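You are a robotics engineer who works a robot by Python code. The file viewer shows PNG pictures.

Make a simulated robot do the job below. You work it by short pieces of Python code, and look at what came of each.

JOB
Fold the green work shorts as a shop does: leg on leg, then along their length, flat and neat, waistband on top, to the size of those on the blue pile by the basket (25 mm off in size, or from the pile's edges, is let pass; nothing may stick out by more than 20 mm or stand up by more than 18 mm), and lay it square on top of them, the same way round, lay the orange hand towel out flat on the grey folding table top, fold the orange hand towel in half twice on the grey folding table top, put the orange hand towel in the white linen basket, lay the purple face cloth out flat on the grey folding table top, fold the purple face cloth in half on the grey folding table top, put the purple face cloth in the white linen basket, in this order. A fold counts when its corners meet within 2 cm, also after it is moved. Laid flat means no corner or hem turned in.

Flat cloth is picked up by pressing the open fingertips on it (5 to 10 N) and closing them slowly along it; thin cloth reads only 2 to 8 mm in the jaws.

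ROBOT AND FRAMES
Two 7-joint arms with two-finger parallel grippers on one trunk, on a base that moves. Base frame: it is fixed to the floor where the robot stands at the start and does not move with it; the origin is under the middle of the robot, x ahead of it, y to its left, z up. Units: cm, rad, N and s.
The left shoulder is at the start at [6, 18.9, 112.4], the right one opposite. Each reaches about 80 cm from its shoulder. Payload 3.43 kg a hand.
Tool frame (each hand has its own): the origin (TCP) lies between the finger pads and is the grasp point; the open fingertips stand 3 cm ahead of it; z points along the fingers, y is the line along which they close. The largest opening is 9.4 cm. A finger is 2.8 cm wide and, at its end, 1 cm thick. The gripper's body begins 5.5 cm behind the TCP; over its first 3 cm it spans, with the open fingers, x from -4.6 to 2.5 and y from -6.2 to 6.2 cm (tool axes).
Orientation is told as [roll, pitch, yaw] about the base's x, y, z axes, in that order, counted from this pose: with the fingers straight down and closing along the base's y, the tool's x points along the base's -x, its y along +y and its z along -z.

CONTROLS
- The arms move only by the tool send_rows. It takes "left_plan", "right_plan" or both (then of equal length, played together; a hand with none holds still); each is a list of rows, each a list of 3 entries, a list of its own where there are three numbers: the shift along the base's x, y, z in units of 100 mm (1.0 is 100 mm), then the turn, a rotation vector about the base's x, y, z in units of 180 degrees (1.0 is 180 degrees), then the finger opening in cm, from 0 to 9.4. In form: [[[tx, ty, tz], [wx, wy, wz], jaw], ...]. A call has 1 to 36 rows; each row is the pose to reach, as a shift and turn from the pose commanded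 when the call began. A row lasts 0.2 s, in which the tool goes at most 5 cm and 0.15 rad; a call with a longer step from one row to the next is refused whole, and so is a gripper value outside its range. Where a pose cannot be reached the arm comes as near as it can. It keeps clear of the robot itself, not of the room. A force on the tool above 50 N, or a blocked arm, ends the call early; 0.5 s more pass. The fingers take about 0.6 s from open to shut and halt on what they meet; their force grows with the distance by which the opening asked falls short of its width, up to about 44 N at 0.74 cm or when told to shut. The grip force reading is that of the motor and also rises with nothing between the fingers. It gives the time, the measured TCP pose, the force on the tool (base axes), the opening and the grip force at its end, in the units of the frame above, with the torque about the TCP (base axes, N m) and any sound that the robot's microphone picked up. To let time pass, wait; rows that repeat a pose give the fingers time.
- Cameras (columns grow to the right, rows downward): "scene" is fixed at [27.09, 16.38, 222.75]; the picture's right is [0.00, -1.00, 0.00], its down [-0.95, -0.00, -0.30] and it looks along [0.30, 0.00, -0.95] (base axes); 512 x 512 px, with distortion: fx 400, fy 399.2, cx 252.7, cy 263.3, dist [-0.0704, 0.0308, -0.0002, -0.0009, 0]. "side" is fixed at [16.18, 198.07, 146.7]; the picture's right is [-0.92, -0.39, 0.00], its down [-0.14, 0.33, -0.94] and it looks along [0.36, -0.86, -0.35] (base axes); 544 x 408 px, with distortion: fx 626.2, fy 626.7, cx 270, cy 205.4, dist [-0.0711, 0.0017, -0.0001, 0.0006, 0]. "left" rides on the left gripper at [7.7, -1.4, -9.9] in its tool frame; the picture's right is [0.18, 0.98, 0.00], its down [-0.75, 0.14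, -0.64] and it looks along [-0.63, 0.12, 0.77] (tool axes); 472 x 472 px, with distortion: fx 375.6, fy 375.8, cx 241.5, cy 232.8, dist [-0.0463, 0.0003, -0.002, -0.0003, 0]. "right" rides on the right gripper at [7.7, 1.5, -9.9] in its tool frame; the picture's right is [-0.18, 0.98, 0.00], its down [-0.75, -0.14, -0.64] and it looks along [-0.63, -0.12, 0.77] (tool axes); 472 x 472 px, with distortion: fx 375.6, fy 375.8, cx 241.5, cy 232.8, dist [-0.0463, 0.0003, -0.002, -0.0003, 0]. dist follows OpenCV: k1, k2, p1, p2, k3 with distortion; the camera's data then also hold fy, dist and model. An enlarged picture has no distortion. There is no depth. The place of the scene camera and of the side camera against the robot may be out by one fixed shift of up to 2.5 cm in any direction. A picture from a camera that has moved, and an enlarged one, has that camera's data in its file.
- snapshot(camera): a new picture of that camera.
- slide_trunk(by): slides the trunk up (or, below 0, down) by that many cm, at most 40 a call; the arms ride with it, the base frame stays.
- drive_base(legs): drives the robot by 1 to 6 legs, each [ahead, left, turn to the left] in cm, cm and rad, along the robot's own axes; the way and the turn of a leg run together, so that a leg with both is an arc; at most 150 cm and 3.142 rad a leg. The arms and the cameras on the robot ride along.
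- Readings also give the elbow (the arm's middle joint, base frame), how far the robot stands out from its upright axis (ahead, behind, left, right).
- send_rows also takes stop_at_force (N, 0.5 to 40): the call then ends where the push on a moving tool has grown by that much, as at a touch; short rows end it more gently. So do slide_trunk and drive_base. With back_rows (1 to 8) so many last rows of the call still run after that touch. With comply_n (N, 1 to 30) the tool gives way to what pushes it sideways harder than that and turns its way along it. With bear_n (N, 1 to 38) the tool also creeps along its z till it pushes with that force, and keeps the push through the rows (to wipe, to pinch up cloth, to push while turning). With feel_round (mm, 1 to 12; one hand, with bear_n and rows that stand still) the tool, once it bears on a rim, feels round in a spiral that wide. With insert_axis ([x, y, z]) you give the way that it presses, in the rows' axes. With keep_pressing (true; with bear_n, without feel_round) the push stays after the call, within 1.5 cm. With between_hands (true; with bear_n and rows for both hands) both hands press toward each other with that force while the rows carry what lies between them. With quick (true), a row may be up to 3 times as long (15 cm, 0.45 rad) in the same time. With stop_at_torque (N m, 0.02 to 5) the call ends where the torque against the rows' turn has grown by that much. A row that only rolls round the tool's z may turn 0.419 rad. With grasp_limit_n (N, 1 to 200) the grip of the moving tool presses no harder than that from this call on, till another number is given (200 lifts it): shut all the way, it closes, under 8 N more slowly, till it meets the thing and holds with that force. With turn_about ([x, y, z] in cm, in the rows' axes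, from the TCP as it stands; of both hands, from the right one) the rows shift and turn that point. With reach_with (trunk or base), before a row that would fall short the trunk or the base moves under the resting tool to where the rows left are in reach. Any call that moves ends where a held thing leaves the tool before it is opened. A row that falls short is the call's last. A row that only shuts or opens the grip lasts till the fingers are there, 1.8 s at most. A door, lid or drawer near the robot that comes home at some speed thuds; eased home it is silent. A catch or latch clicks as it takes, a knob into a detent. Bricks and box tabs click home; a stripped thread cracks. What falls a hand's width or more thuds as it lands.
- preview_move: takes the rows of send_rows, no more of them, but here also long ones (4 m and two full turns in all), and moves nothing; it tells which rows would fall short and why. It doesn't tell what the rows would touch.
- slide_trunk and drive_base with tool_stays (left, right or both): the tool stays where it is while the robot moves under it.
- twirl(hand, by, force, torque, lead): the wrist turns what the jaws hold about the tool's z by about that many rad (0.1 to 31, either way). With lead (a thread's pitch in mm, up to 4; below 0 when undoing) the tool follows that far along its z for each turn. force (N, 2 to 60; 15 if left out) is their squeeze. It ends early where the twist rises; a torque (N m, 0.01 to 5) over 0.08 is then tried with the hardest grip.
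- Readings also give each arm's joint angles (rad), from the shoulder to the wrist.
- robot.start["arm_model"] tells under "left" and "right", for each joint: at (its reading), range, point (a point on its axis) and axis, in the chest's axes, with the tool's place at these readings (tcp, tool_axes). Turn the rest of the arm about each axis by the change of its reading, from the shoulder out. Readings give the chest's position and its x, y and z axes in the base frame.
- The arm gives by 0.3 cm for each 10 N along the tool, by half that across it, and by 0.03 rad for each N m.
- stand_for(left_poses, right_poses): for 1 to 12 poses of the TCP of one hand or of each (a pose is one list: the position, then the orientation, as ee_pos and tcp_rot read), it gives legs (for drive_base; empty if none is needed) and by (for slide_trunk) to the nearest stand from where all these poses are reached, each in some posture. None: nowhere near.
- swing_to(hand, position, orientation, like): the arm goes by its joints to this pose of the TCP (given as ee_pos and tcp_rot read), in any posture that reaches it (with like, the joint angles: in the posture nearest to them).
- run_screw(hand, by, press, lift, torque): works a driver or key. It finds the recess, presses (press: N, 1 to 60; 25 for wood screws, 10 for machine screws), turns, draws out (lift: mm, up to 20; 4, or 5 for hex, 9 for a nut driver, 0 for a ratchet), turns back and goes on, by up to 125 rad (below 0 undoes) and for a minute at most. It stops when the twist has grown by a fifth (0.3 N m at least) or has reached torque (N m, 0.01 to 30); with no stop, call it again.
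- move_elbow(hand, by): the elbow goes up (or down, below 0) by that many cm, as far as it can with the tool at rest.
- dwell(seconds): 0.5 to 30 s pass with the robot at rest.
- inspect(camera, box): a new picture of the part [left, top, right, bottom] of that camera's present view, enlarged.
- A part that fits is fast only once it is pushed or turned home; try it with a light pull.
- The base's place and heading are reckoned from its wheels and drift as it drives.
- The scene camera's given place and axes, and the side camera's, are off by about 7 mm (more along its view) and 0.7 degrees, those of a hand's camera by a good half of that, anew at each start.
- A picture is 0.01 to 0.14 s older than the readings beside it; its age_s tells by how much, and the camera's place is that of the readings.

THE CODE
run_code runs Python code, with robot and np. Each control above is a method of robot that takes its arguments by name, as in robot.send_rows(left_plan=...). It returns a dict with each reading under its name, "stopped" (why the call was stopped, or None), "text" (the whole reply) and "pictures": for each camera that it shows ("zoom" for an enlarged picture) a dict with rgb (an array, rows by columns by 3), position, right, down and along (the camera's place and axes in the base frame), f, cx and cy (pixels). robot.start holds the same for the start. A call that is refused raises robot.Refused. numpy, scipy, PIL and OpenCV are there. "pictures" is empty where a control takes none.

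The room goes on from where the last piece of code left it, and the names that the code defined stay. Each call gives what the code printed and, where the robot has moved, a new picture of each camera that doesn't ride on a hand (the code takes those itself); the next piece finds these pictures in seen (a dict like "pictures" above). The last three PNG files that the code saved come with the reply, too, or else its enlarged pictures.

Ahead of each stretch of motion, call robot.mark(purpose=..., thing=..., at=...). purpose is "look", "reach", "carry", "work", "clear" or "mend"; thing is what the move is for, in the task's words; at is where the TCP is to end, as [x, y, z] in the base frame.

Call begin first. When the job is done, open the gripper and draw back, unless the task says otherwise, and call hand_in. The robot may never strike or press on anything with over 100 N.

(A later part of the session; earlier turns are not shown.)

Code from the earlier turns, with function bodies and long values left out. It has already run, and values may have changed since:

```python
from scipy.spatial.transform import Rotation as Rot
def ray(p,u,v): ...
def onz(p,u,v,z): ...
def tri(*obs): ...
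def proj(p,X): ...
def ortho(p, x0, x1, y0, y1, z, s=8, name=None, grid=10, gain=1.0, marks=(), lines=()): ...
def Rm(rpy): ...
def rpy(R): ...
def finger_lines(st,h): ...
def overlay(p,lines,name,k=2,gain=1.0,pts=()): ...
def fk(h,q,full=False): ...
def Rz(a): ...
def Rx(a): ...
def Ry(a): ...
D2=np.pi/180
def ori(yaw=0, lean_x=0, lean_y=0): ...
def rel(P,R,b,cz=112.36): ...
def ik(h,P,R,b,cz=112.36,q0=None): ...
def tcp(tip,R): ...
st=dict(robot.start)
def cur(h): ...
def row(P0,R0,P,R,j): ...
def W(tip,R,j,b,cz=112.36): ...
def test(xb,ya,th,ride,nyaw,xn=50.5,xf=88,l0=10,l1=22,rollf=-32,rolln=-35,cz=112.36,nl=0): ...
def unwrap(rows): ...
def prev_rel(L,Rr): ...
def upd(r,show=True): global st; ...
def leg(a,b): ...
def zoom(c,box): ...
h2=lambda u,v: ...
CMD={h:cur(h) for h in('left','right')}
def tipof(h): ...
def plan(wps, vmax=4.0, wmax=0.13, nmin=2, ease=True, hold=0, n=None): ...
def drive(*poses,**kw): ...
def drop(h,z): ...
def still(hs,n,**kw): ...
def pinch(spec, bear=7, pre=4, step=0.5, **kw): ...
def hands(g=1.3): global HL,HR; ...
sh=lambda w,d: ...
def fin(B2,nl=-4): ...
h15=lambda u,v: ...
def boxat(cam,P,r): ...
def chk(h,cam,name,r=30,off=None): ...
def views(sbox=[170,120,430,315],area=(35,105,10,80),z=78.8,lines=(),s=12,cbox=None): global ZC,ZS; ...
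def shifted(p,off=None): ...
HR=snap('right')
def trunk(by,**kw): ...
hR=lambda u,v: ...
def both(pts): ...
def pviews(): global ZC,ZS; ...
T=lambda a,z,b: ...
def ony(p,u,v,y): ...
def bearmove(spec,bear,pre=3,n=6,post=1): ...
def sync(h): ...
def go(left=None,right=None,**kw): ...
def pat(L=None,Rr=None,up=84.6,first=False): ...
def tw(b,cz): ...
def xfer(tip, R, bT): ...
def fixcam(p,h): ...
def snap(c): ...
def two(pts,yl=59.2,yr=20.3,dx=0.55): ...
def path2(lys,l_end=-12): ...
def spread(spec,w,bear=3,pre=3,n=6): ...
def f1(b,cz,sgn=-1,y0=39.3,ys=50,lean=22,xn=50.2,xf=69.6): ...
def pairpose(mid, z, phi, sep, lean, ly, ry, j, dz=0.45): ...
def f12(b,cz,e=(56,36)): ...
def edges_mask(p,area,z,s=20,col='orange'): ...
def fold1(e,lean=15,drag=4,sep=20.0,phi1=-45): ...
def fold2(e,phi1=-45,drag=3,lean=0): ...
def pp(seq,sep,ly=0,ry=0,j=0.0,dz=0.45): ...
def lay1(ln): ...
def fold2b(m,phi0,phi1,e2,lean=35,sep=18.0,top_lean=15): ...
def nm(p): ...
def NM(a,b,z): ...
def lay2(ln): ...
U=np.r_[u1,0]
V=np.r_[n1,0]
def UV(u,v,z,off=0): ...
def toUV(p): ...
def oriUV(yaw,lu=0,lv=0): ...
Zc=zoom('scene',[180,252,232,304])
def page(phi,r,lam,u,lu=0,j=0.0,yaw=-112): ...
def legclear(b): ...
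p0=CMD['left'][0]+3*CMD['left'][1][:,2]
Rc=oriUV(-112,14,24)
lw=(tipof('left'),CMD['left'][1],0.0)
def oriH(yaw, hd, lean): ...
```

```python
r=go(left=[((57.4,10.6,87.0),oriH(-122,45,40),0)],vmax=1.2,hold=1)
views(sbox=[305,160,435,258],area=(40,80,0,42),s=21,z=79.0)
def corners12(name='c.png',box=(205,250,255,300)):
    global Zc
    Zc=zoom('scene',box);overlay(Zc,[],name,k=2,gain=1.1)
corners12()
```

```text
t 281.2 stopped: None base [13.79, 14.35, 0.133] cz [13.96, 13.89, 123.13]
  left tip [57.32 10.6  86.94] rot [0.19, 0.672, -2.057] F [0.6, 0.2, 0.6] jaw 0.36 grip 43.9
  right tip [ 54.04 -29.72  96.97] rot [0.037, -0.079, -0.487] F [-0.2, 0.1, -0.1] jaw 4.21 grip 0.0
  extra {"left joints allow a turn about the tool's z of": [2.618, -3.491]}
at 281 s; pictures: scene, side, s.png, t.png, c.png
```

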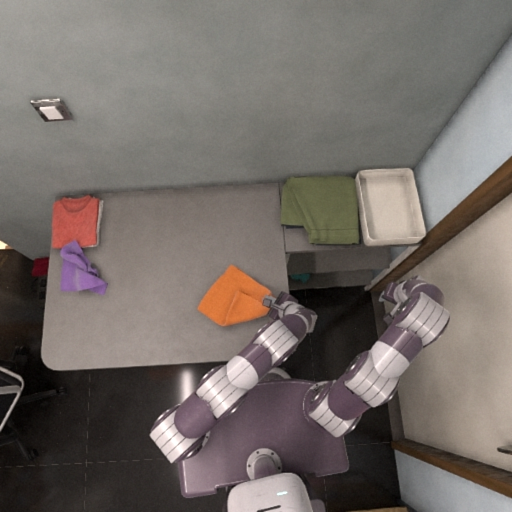

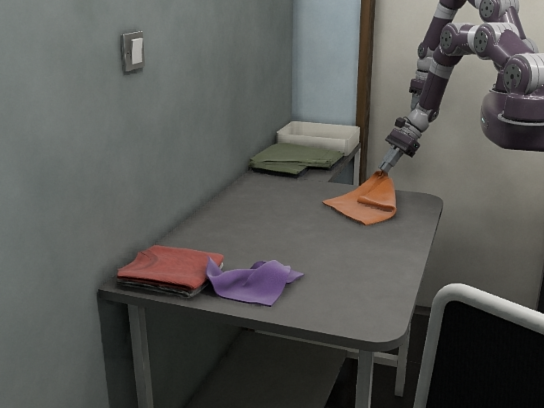

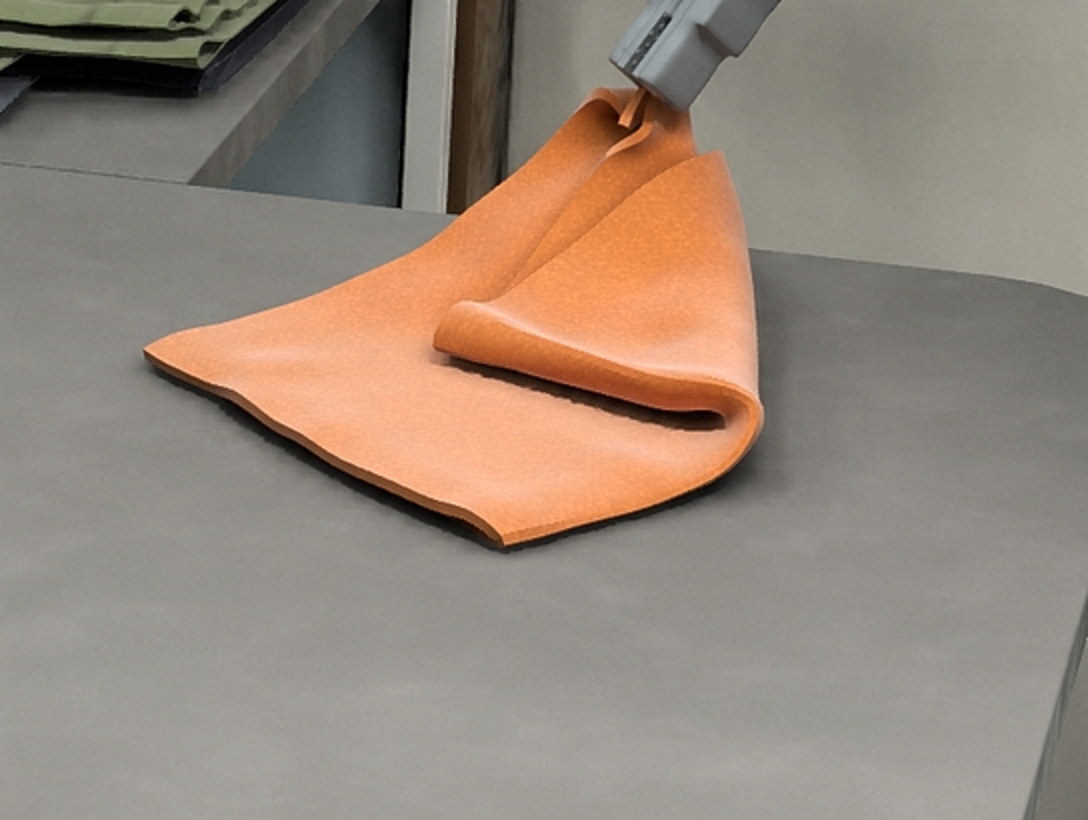

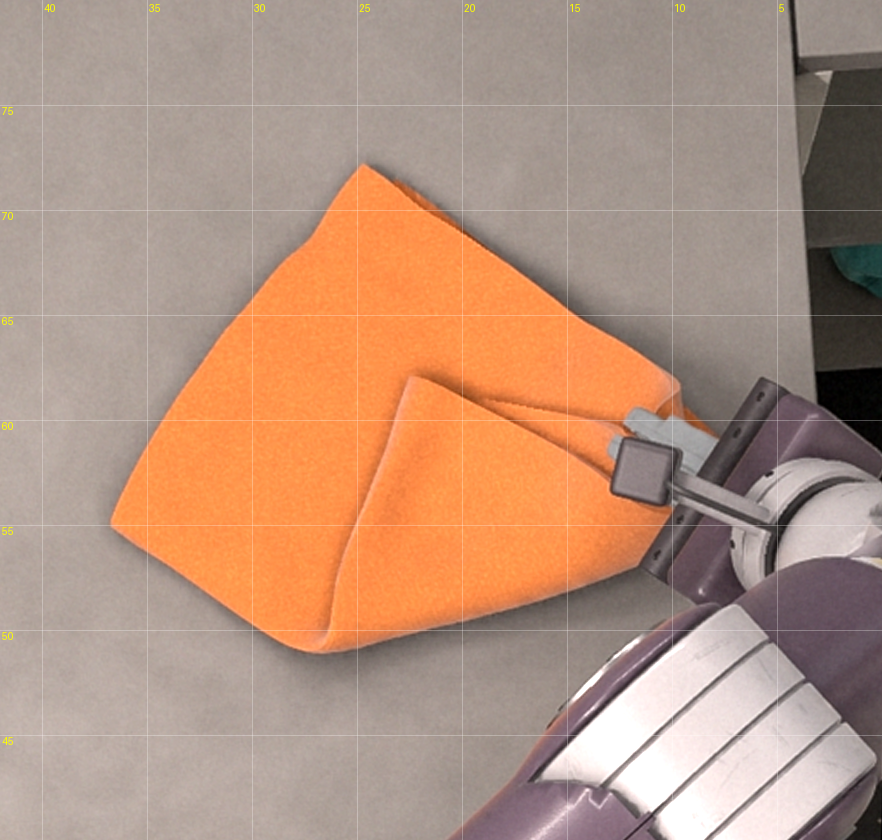

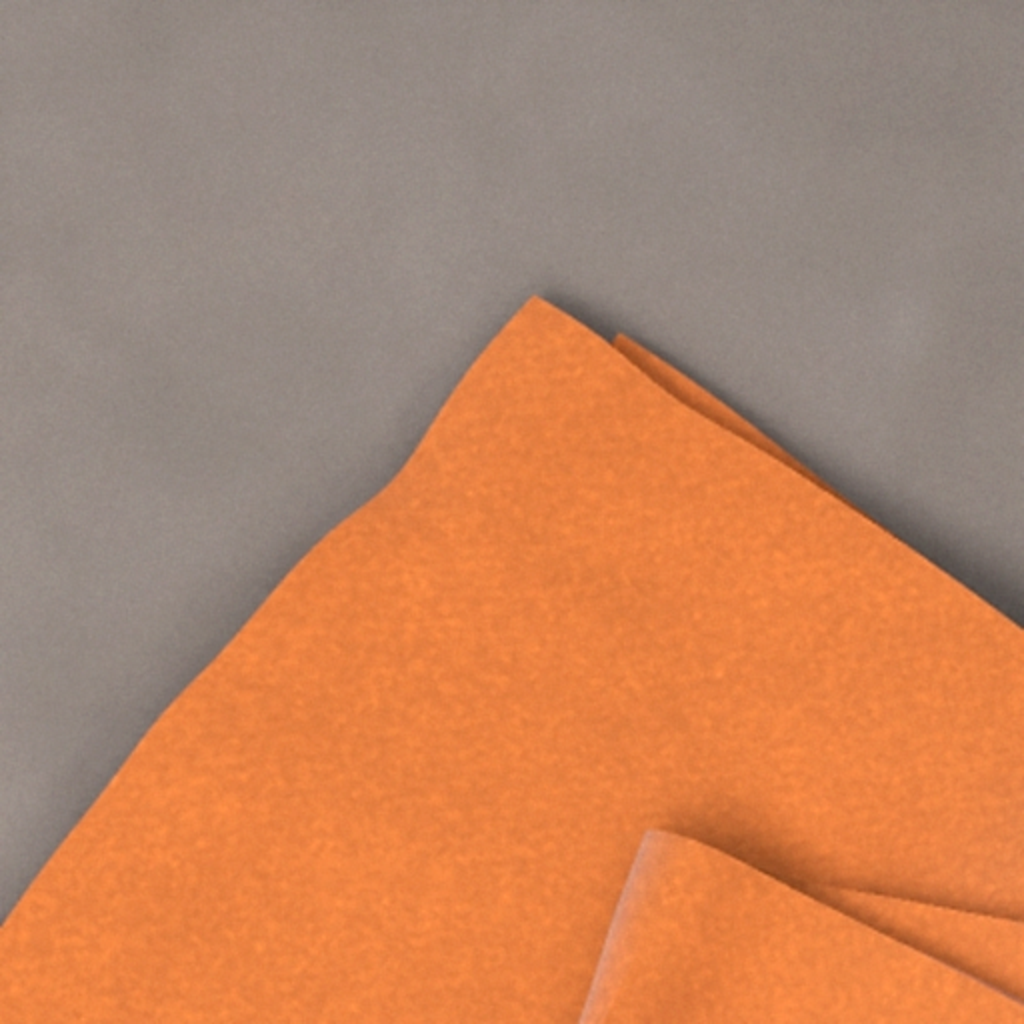

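```python
c2=onz(Zc,*h2(535,296),78.85);c1=onz(Zc,*h2(618,334),78.8);print(c2,c1,np.linalg.norm((c2-c1)[:2]))
ea=onz(Zc,*h2(400,470),79.0);eb=onz(Zc,*h2(0,925),79.1);ec=onz(Zc,*h2(1023,625),80.0)
print(np.degrees(np.arctan2(*(c2-ea)[[1,0]])),np.degrees(np.arctan2(*(c2-eb)[[1,0]])),np.degrees(np.arctan2(*(c2-ec)[[1,0]])))
b0=tuple(st['robot x, y, heading']);lw=(tipof('left'),CMD['left'][1],0.0)
pr=np.array([72.3,26.6,78.9])
for b in [(13.79,14.35,7.6),(14,8,20),(13,3,30),(12,0,35),(14,-2,35),(15,-6,42),(16,-10,48)]:
    bb=(b[0],b[1],b[2]*D2)
    for lwv in (lw,(lw[0],oriH(-122,45,25),0.0)):
      for yaw in (-125,55):
        Rw=[((66,5,95),ori(yaw/2,5),4.2),(pr+[0,0,8],ori(yaw),4.2),(pr,ori(yaw),4.2)]
        print(b,round(legclear(bb),1),yaw,prev_rel([W(*lwv,bb,123.1)]*3,[W(*w,bb,123.1) for w in Rw])[:100])
```

```text
[72.21 24.69 78.85] [71.49 23.14 78.8 ] 1.7000457643176656
-35.23582561045064 -38.07477419712522 53.93278041341506
(13.79, 14.35, 7.6) 6.2 -125 right hand would fall short: row 2, 3 (row 2: the arm would meet the other arm; short by 16.9 cm and
(13.79, 14.35, 7.6) 6.2 55 right hand would fall short: row 2, 3 (row 2: the arm would meet the other arm; short by 16.5 cm and
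(13.79, 14.35, 7.6) 6.2 -125 right hand would fall short: row 2, 3 (row 2: the arm would meet the other arm; short by 17.0 cm and
(13.79, 14.35, 7.6) 6.2 55 right hand would fall short: row 1, 2, 3 (row 1: the arm would meet the other arm; short by 1.3 cm a
(14, 8, 20) 4.5 -125 right hand would fall short: row 2, 3 (row 2: the arm would meet the other arm; short by 14.0 cm and
(14, 8, 20) 4.5 55 right hand would fall short: row 2, 3 (row 2: the arm would meet the other arm; short by 14.4 cm and
(14, 8, 20) 4.5 -125 right hand would fall short: row 2, 3 (row 2: the arm would meet the other arm; short by 13.0 cm and
(14, 8, 20) 4.5 55 right hand would fall short: row 2, 3 (row 2: the arm would meet the other arm; short by 15.0 cm and
(13, 3, 30) 5.0 -125 right hand would fall short: row 2, 3 (row 2: the arm would meet the other arm; short by 13.0 cm and
(13, 3, 30) 5.0 55 right hand would fall short: row 2, 3 (row 2: the arm would meet the other arm; short by 13.2 cm and
(13, 3, 30) 5.0 -125 right hand would fall short: row 2, 3 (row 2: the arm would meet the other arm; short by 9.9 cm and 
(13, 3, 30) 5.0 55 right hand would fall short: row 1, 2, 3 (row 1: the arm would meet the other arm; short by 1.3 cm a
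(12, 0, 35) 6.1 -125 right hand would fall short: row 2, 3 (row 2: the arm would meet the other arm; short by 12.0 cm and
(12, 0, 35) 6.1 55 right hand would fall short: row 2, 3 (row 2: the arm would meet the other arm; short by 12.9 cm and
(12, 0, 35) 6.1 -125 right hand would fall short: row 2, 3 (row 2: the arm would meet the other arm; short by 9.0 cm and 
(12, 0, 35) 6.1 55 left hand would fall short: row 1 (row 1: the arm would meet the other arm; short by 0.4 cm and 0.03
(14, -2, 35) 5.6 -125 right hand would fall short: row 2, 3 (row 2: the arm would meet the other arm; short by 12.0 cm and
(14, -2, 35) 5.6 55 right hand would fall short: row 2, 3 (row 2: the arm would meet the other arm; short by 12.9 cm and
(14, -2, 35) 5.6 -125 right hand would fall short: row 2, 3 (row 2: the arm would meet the other arm; short by 9.0 cm and 
(14, -2, 35) 5.6 55 right hand would fall short: row 1, 2, 3 (row 1: the arm would meet the other arm; short by 0.9 cm a
(15, -6, 42) 5.8 -125 right hand would fall short: row 2, 3 (row 2: the arm would meet the other arm; short by 7.0 cm and 
(15, -6, 42) 5.8 55 right hand would fall short: row 2, 3 (row 2: the arm would meet the other arm; short by 7.0 cm and 
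(15, -6, 42) 5.8 -125 right hand would fall short: row 2, 3 (row 2: the arm would meet the other arm; short by 7.0 cm and 
(15, -6, 42) 5.8 55 right hand would fall short: row 1, 2, 3 (row 1: the arm would meet the other arm; short by 0.5 cm a
(16, -10, 48) 6.6 -125 right hand would fall short: row 2, 3 (row 2: the arm would meet the other arm; short by 6.0 cm and 
(16, -10, 48) 6.6 55 right hand would fall short: row 2, 3 (row 2: the arm would meet the other arm; short by 7.0 cm and 
(16, -10, 48) 6.6 -125 right hand would fall short: row 2, 3 (row 2: the arm would meet the other arm; short by 4.5 cm and 
(16, -10, 48) 6.6 55 left hand would fall short: row 1 (row 1: the arm would meet the other arm; short by 0.5 cm and 0.07
at 281 s; pictures: scene, side
```

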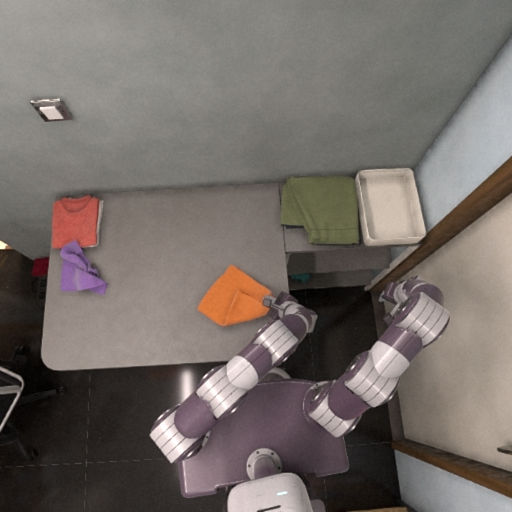

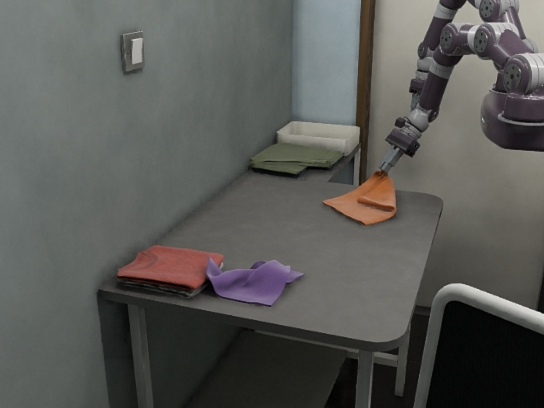

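```python
robot.mark(purpose='mend',thing='orange hand towel',at=[48,28,105])
Lw=[((53,12,94),oriH(-120,30,28),0),((49,18,100),oriH(-115,0,15),0),((48,28,103),oriH(-110,-40,12),0)]
r=go(left=Lw,vmax=2.4,hold=1)
views(sbox=[270,110,440,240],area=(35,85,0,55),s=16,z=79.0);hands()
```

```text
t 285.5 stopped: None base [13.79, 14.35, 0.133] cz [13.91, 14.01, 123.05]
  left tip [ 47.97  27.91 103.03] rot [0.199, -0.072, -1.931] F [0.3, 0.3, 0.0] jaw 0.36 grip 44.4
  right tip [ 54.04 -29.72  96.96] rot [0.037, -0.079, -0.487] F [-0.3, -0.1, 0.1] jaw 4.21 grip 0.0
  extra {"left joints allow a turn about the tool's z of": [0.873, -5.585]}
at 286 s; pictures: scene, side, s.png, t.png, hands.png
```

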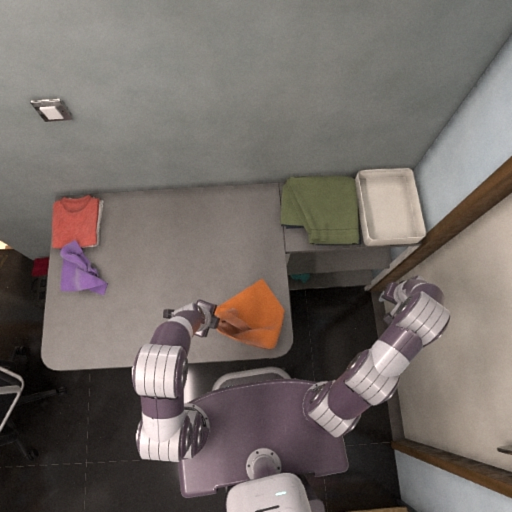

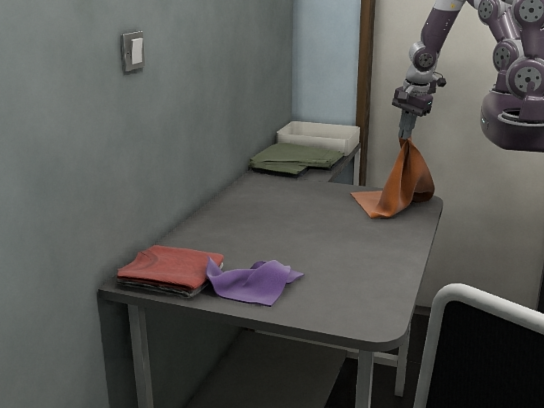

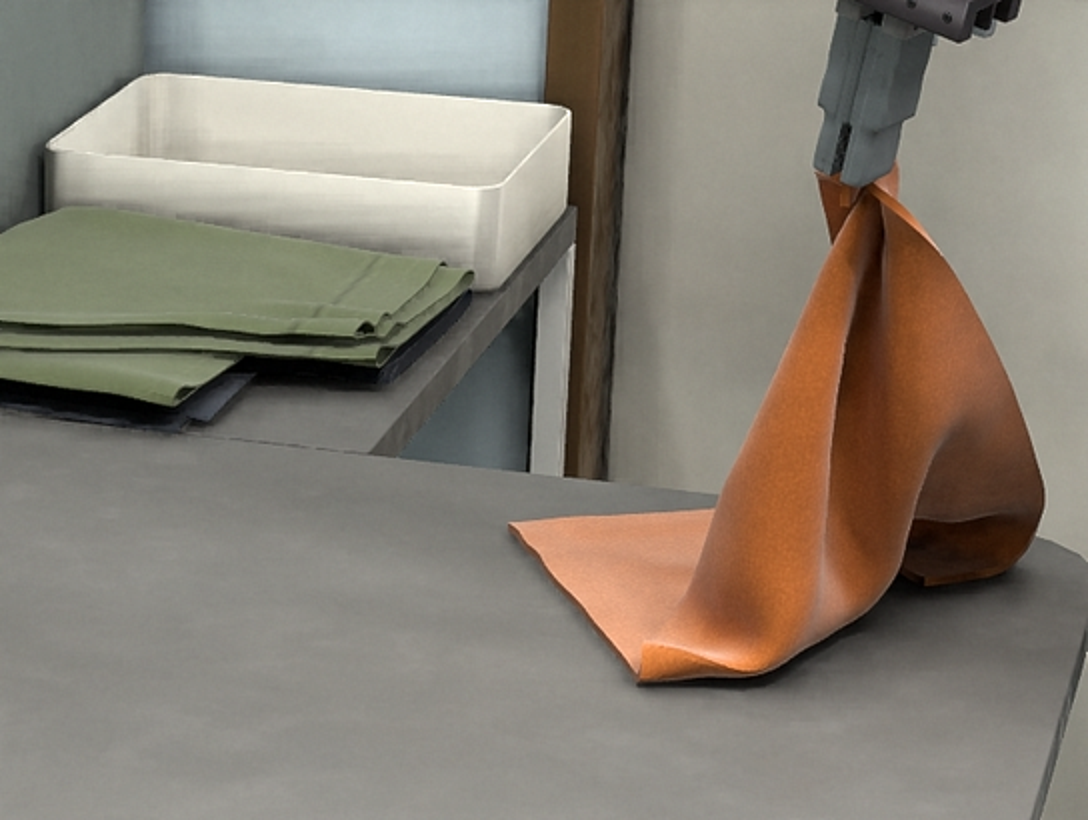

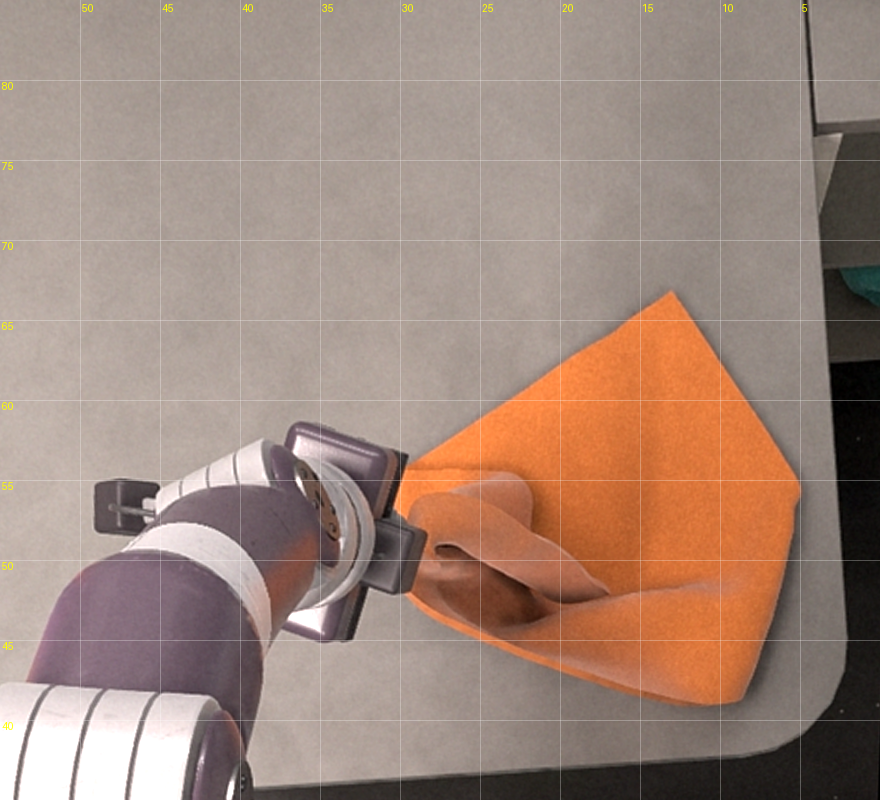

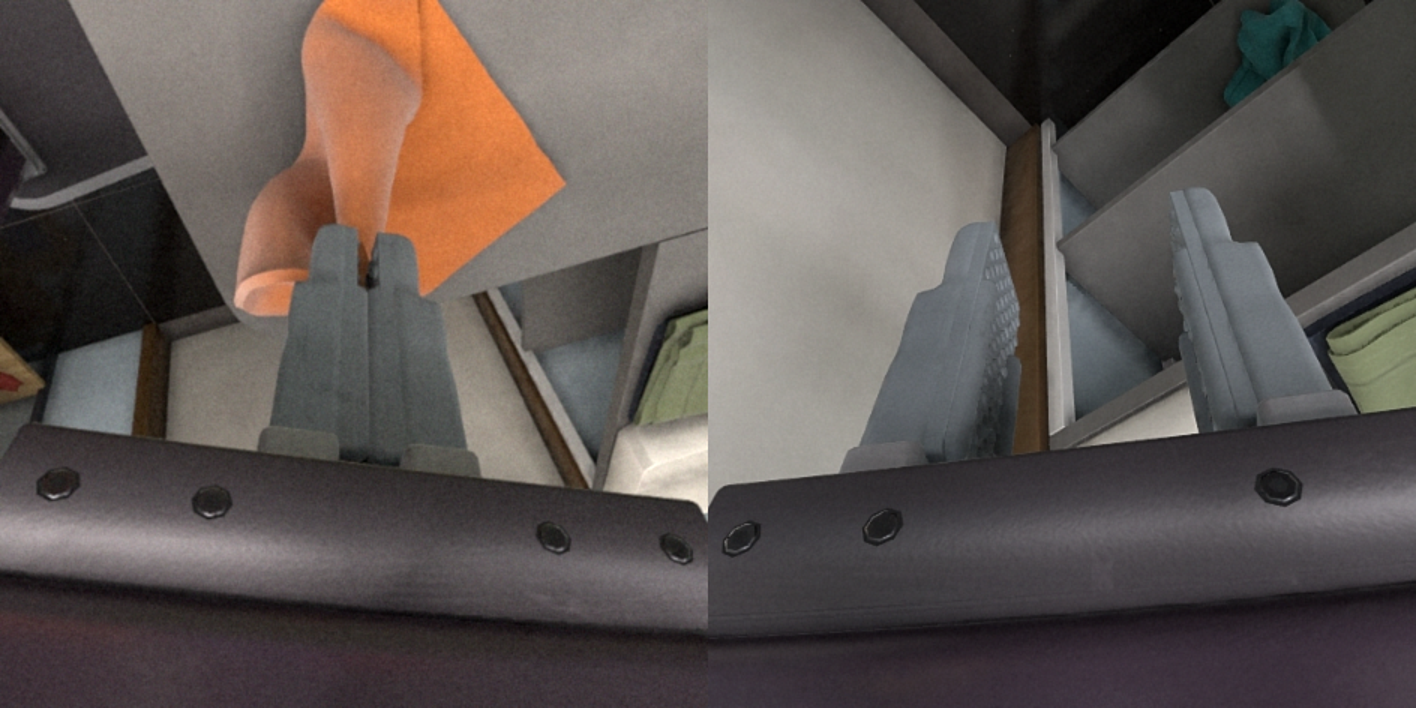

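```python
Lw=[((52,40,99),oriH(-110,-50,18),0),((57,52,91),oriH(-110,-65,25),0),((60,62,85),oriH(-110,-70,25),0)]
go(left=Lw,vmax=2.6,dry=True)
```

```text
PREVIEW 18 rows: left hand would fall short: row 17, 18 (row 17: joint 6, 7 at its end (1 is at the shoulder); short by 1.4 cm and 0.0 rad; another posture of the arm reaches the last pose; with reach_with the robot looks for a place from which the rows are in reach)
at 286 s; pictures: scene, side
```

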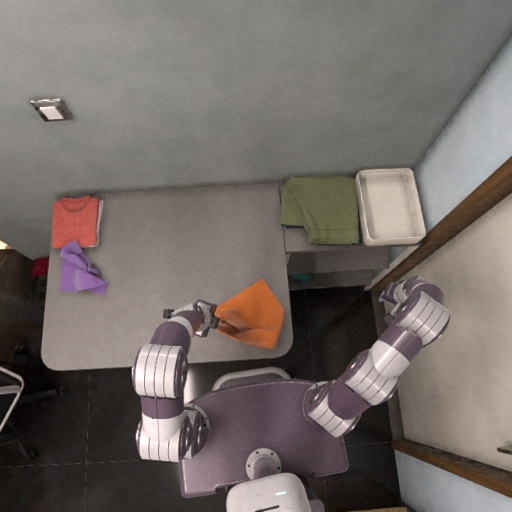

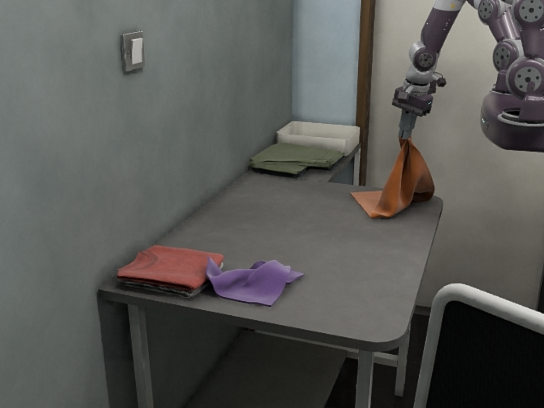

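```python
Lw=[((52,40,99),oriH(-104,-50,15),0),((56.5,51,92),oriH(-98,-50,16),0),((59,60,87),oriH(-94,-45,14),0)]
r=go(left=Lw,vmax=2.6,hold=1)
views(sbox=[240,140,440,290],area=(35,90,0,70),s=13,z=79.0);hands()
```

```text
t 290.3 stopped: None base [13.79, 14.35, 0.133] cz [13.94, 14.13, 123.05]
  left tip [59.   60.03 87.01] rot [0.183, -0.157, -1.654] F [0.3, 0.3, 0.3] jaw 0.36 grip 44.2
  right tip [ 54.03 -29.64  96.99] rot [0.037, -0.079, -0.487] F [-0.1, -0.1, -0.2] jaw 4.21 grip 0.1
  extra {"left joints allow a turn about the tool's z of": [0.349, -5.585]}
at 290 s; pictures: scene, side, s.png, t.png, hands.png
```

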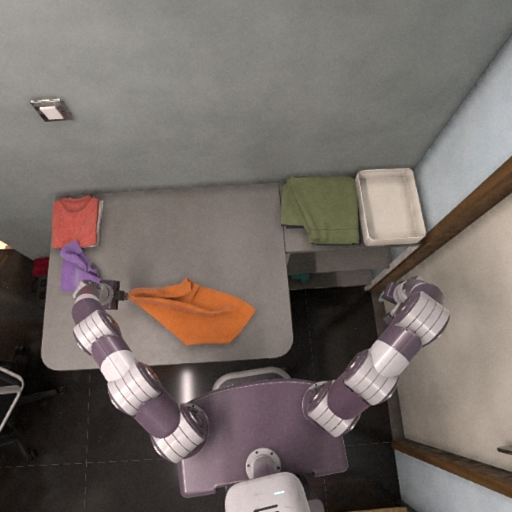

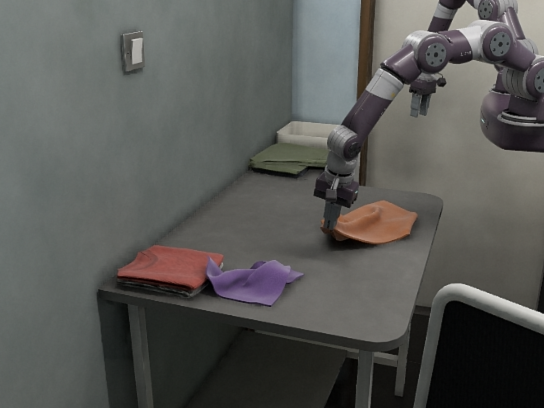

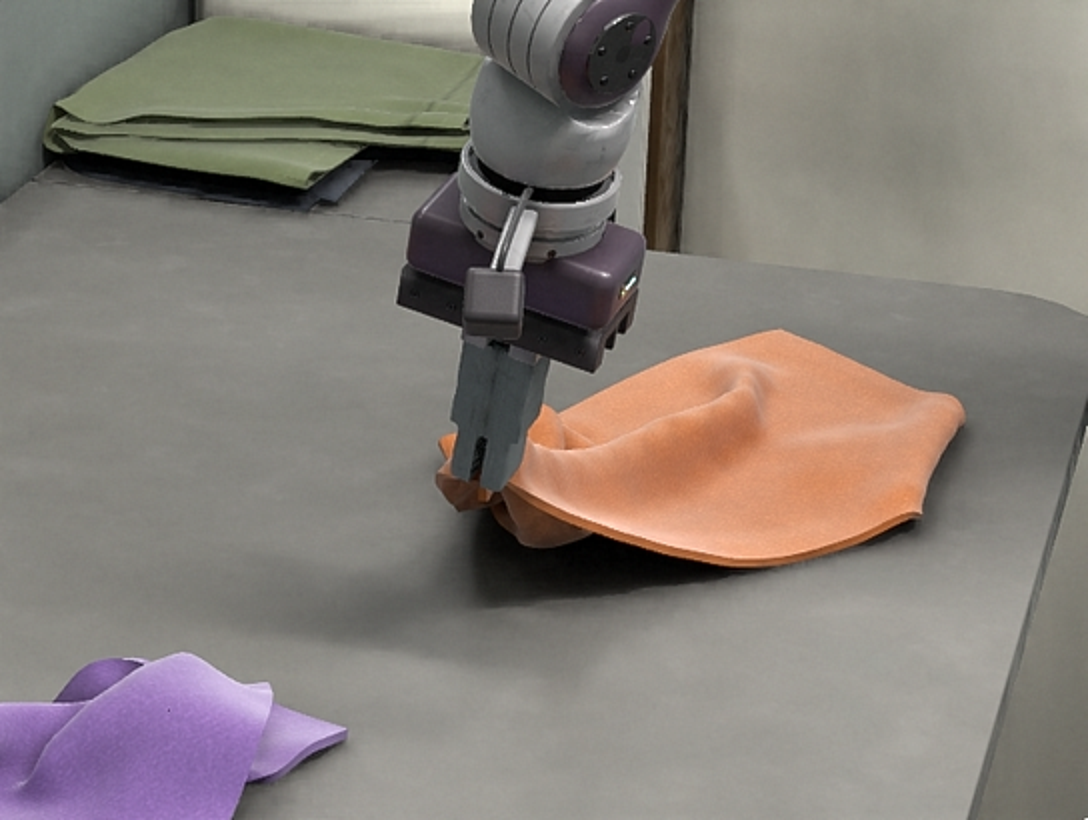

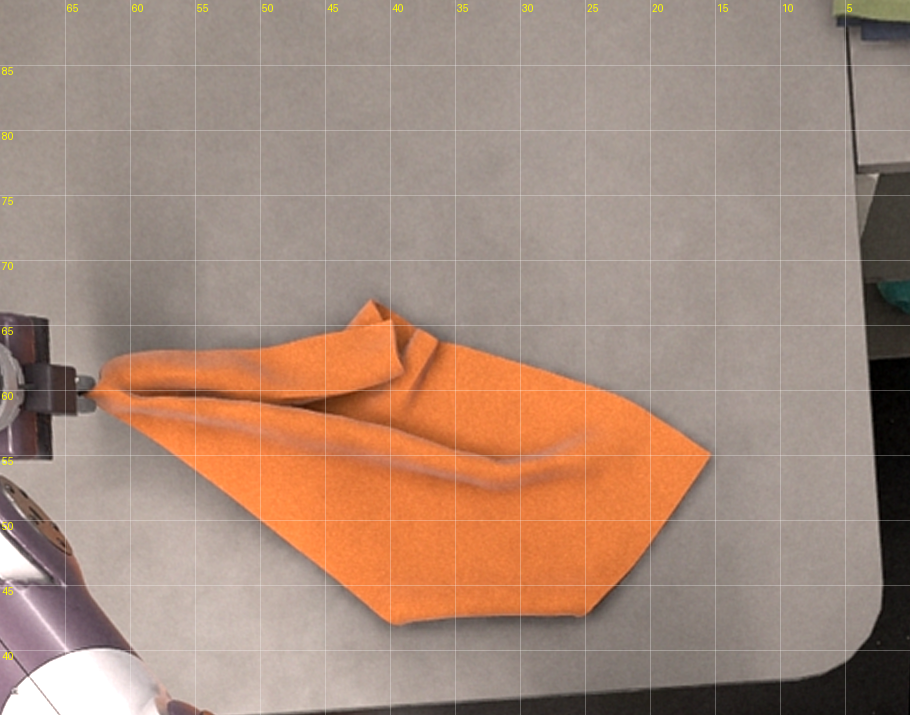

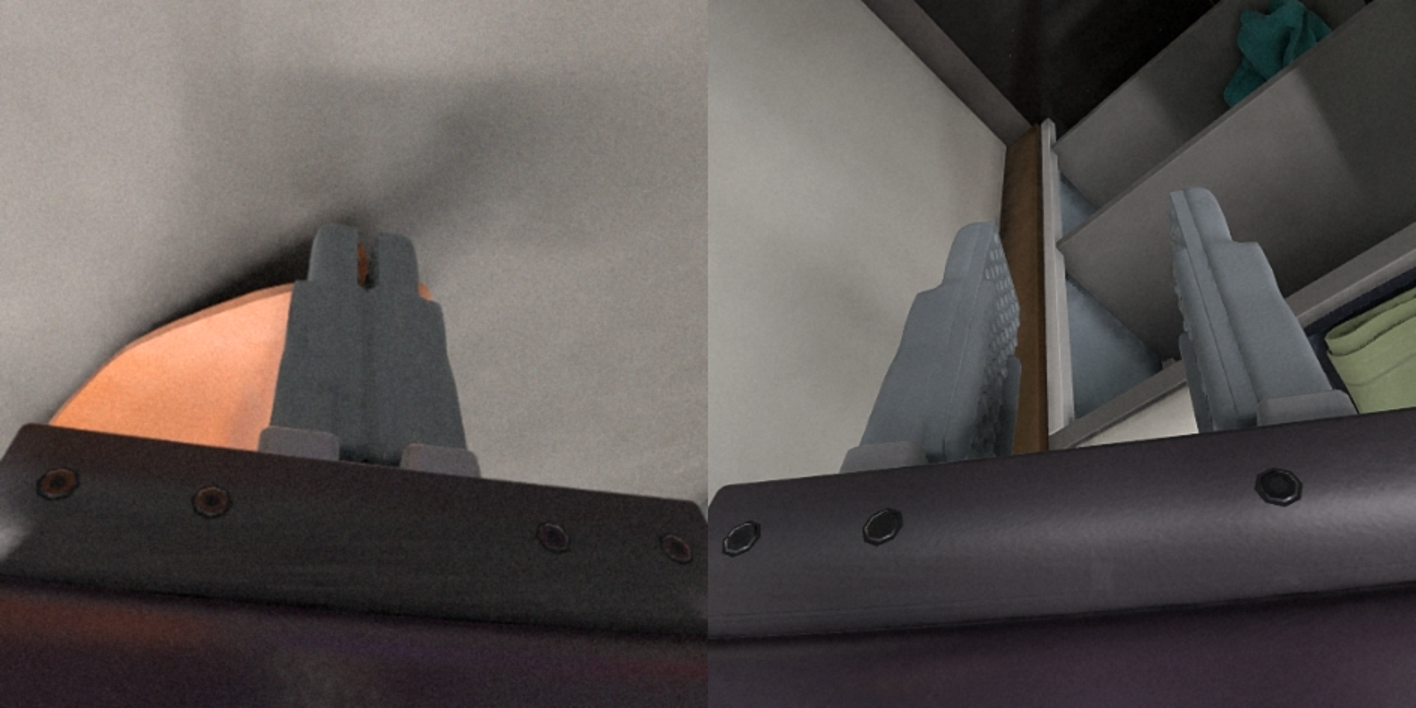

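```python
Zc=zoom('scene',[160,262,216,318]);overlay(Zc,[],'c.png',k=2,gain=1.1)
Za=zoom('side',[308,200,368,245]);overlay(Za,[],'a.png',k=2,gain=1.7)
```

```text
at 290 s; pictures: c.png, a.png
```

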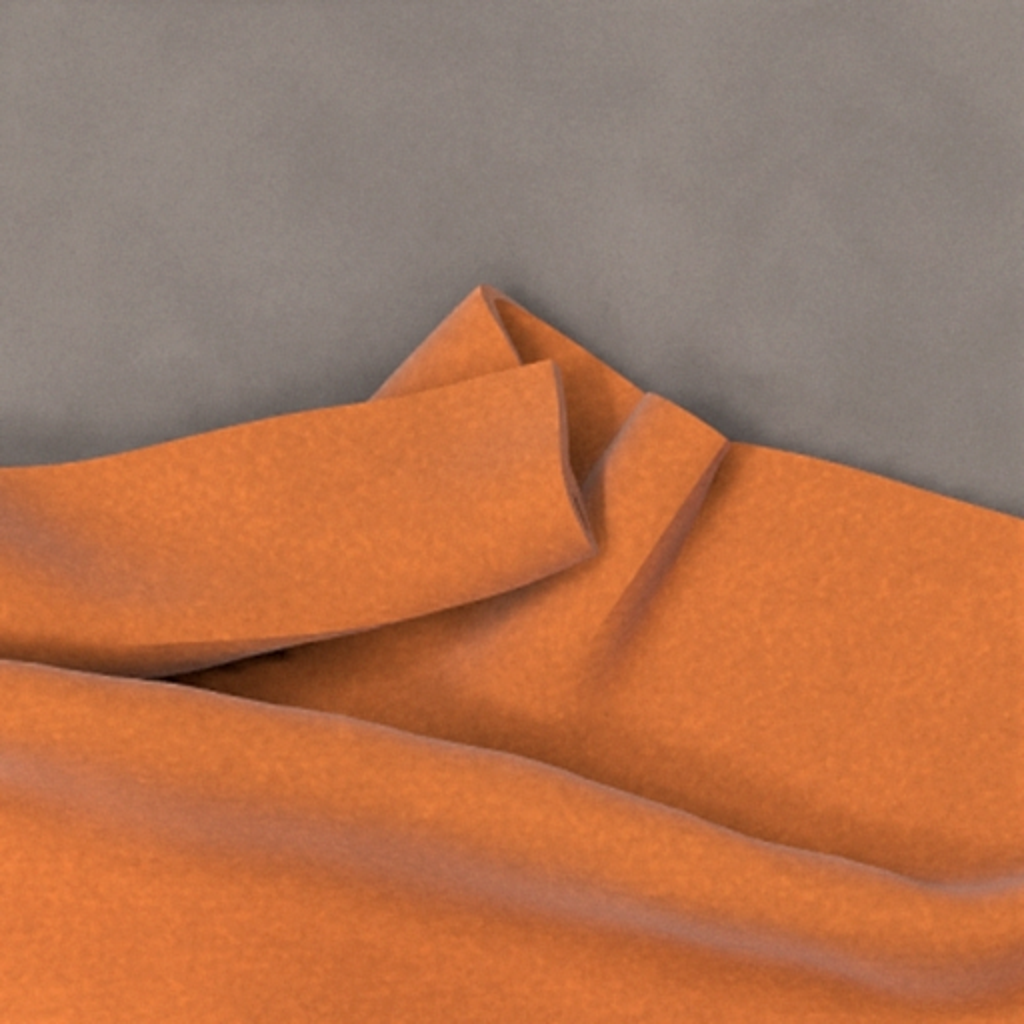

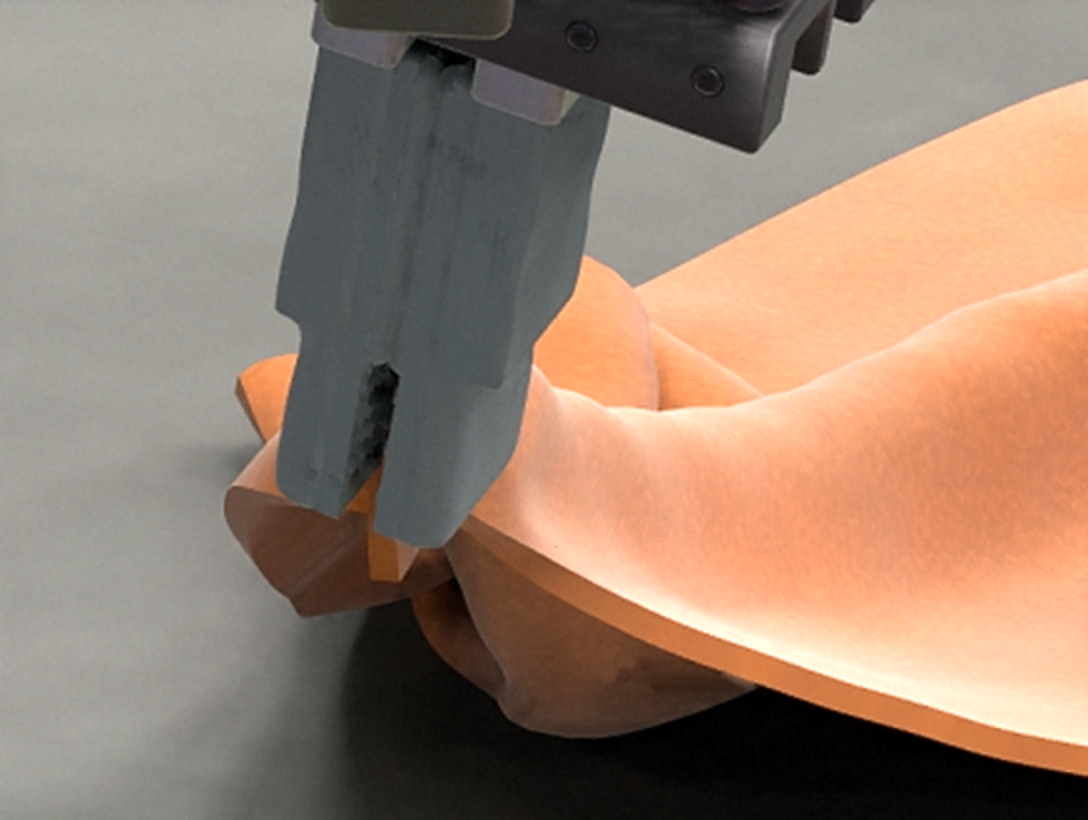

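```python
B5=(13,28,5)
p0=tipof('left')
r=go(left=[((58.5,62.5,81.0),oriH(-94,-45,8),0.0)],vmax=2.5)
r=go(left=[((58.5,63,81.3),oriH(-94,-45,8),4.6)],n=3,ease=False,hold=1)
pL,RLt=xfer((63.3,42,91),ori(12),B5);pR,RRt=xfer((54.8,18.2,90),ori(58),B5)
print(pL,pR)
Lw=[((58.5,61,86),oriH(-90,-45,5),4.6),((60,45,91),ori(-35),4.6),(pL,RLt,4.6)]
Rw=[((54.5,-24,96),ori(-15,3),4.4),((55,-10,93),ori(25),4.6),(pR,RRt,4.6)]
r=go(left=Lw,right=Rw,vmax=4,wmax=0.14)
r=drive(B5)
views(sbox=[280,150,440,270],area=(35,90,0,70),s=13,z=79.0);hands()
```

```text
t 291.4 stopped: None base [13.79, 14.35, 0.133] cz [13.96, 14.17, 123.06]
  left tip [58.49 62.54 81.04] rot [0.109, -0.093, -1.646] F [0.2, 0.4, 0.4] jaw 0.36 grip 44.1
  right tip [ 54.04 -29.61  97.  ] rot [0.037, -0.079, -0.487] F [0.0, -0.2, -0.3] jaw 4.21 grip 0.0
  extra {"left joints allow a turn about the tool's z of": [0.524, -5.411]}
t 292.5 stopped: None base [13.79, 14.35, 0.133] cz [13.95, 14.15, 123.05]
  left tip [58.5  63.01 81.29] rot [0.108, -0.092, -1.648] F [0.0, 0.5, 0.5] jaw 4.55 grip 0.1
  right tip [ 54.03 -29.62  97.  ] rot [0.037, -0.079, -0.487] F [0.1, -0.3, -0.3] jaw 4.21 grip 0.0
  extra {"left joints allow a turn about the tool's z of": [0.524, -5.411]}
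[63.4  30.63 91.  ] [55.99  6.47 90.  ]
t 297.5 stopped: None base [13.79, 14.35, 0.133] cz [14.05, 14.15, 123.05]
  left tip [63.38 30.63 90.99] rot [-0.002, 0.003, 0.255] F [0.2, 0.4, 0.5] jaw 4.55 grip 0.0
  right tip [56.02  6.34 89.97] rot [0.004, 0.0, 1.058] F [0.1, 0.0, 0.1] jaw 4.5 grip 0.0
  extra {"left joints allow a turn about the tool's z of": [3.316, -2.618], "right joints allow a turn about the tool's z of": [3.665, -2.094]}
t 299.3 stopped: None base [13.2, 27.91, 0.083] cz [13.25, 28.34, 123.03]
  left tip [63.29 42.51 90.98] rot [-0.004, 0.004, 0.21] F [0.1, 0.3, 0.2] jaw 4.55 grip 0.2
  right tip [54.79 18.57 89.99] rot [0.002, 0.002, 1.012] F [0.1, 0.0, -0.2] jaw 4.5 grip 0.0
at 299 s; pictures: scene, side, s.png, t.png, hands.png
```

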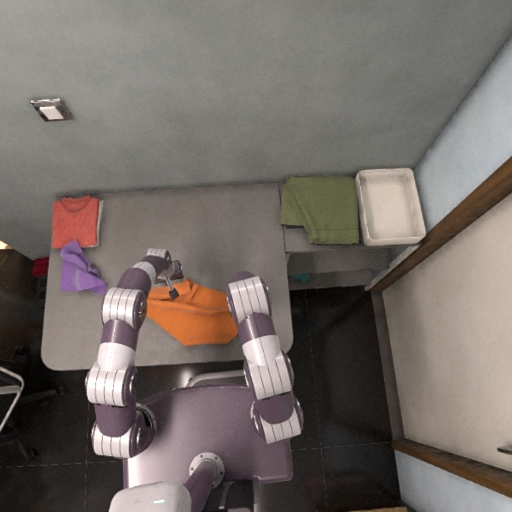

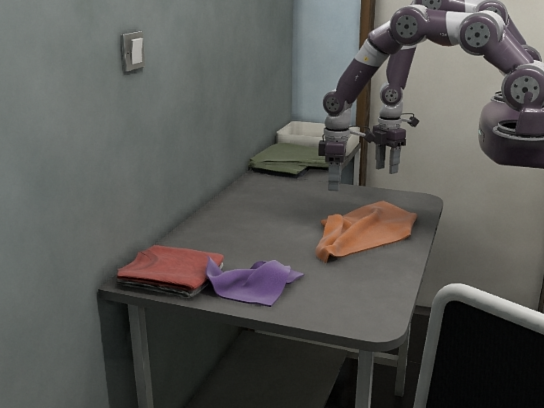

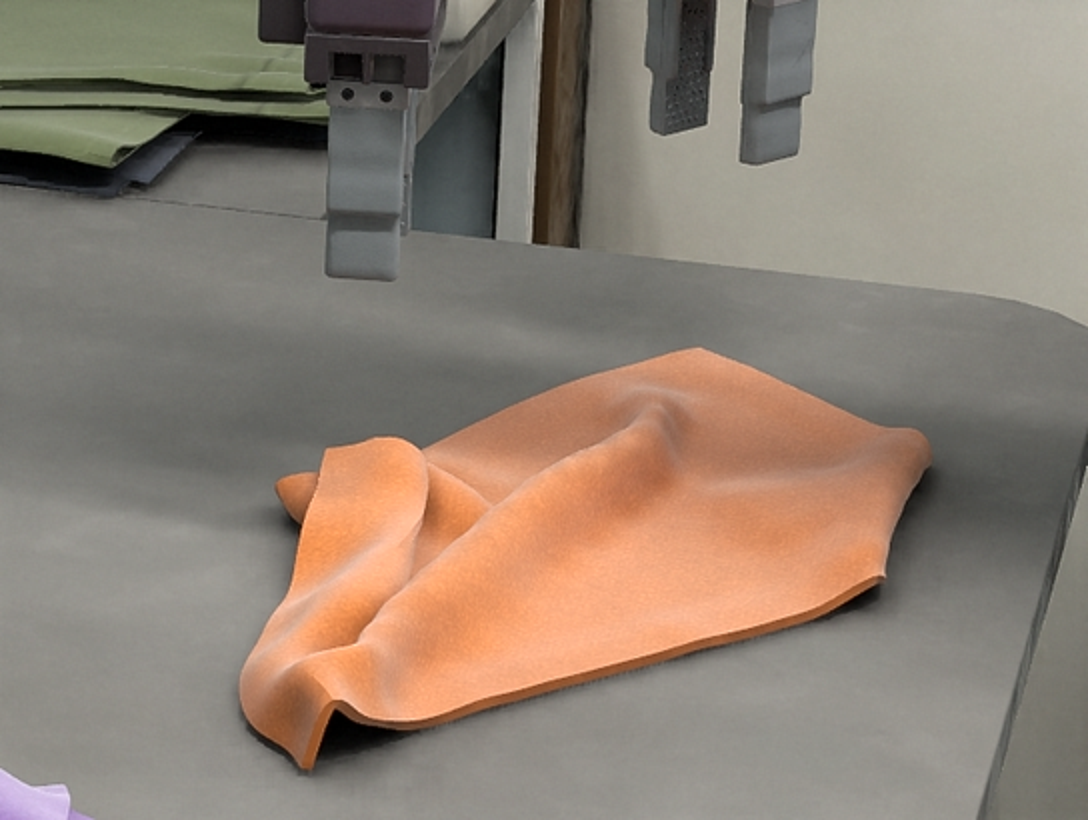

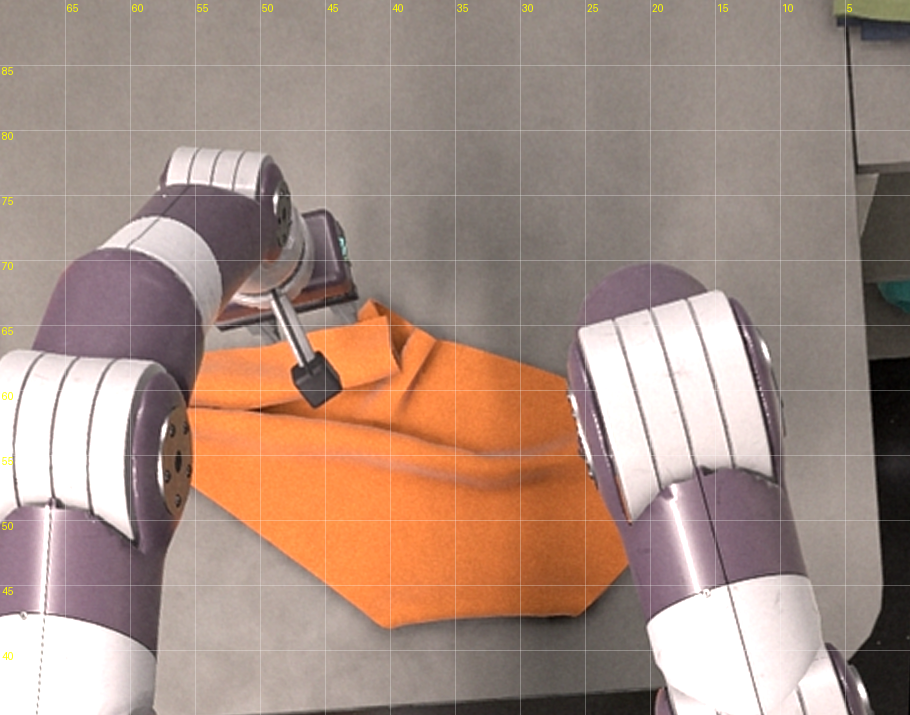

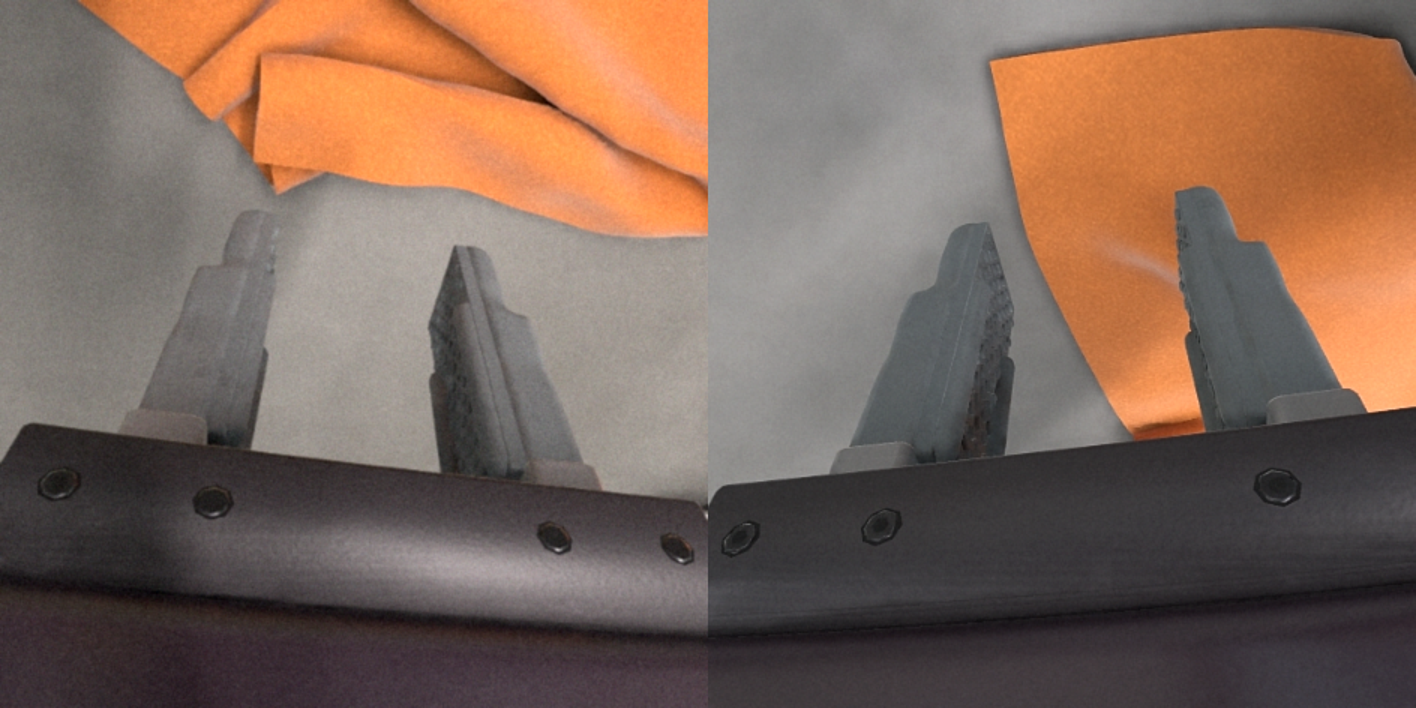

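```python
Za=zoom('side',[312,204,360,240]);overlay(Za,[],'a.png',k=2,gain=1.5)
Zc=zoom('scene',[160,262,216,318]);overlay(Zc,[],'c.png',k=2,gain=1.1)
Zb=zoom('left',[110,0,290,150]);overlay(Zb,[],'b.png',k=2,gain=1.1)
print(onz(HR,*hR(990,62),78.9),onz(HR,*hR(1015,200),78.9),onz(HR,*hR(1250,30),78.9))
```

```text
[55.99 14.53 78.9 ] [59.5  19.28 78.9 ] [47.73 20.5  78.9 ]
at 299 s; pictures: a.png, c.png, b.png
```

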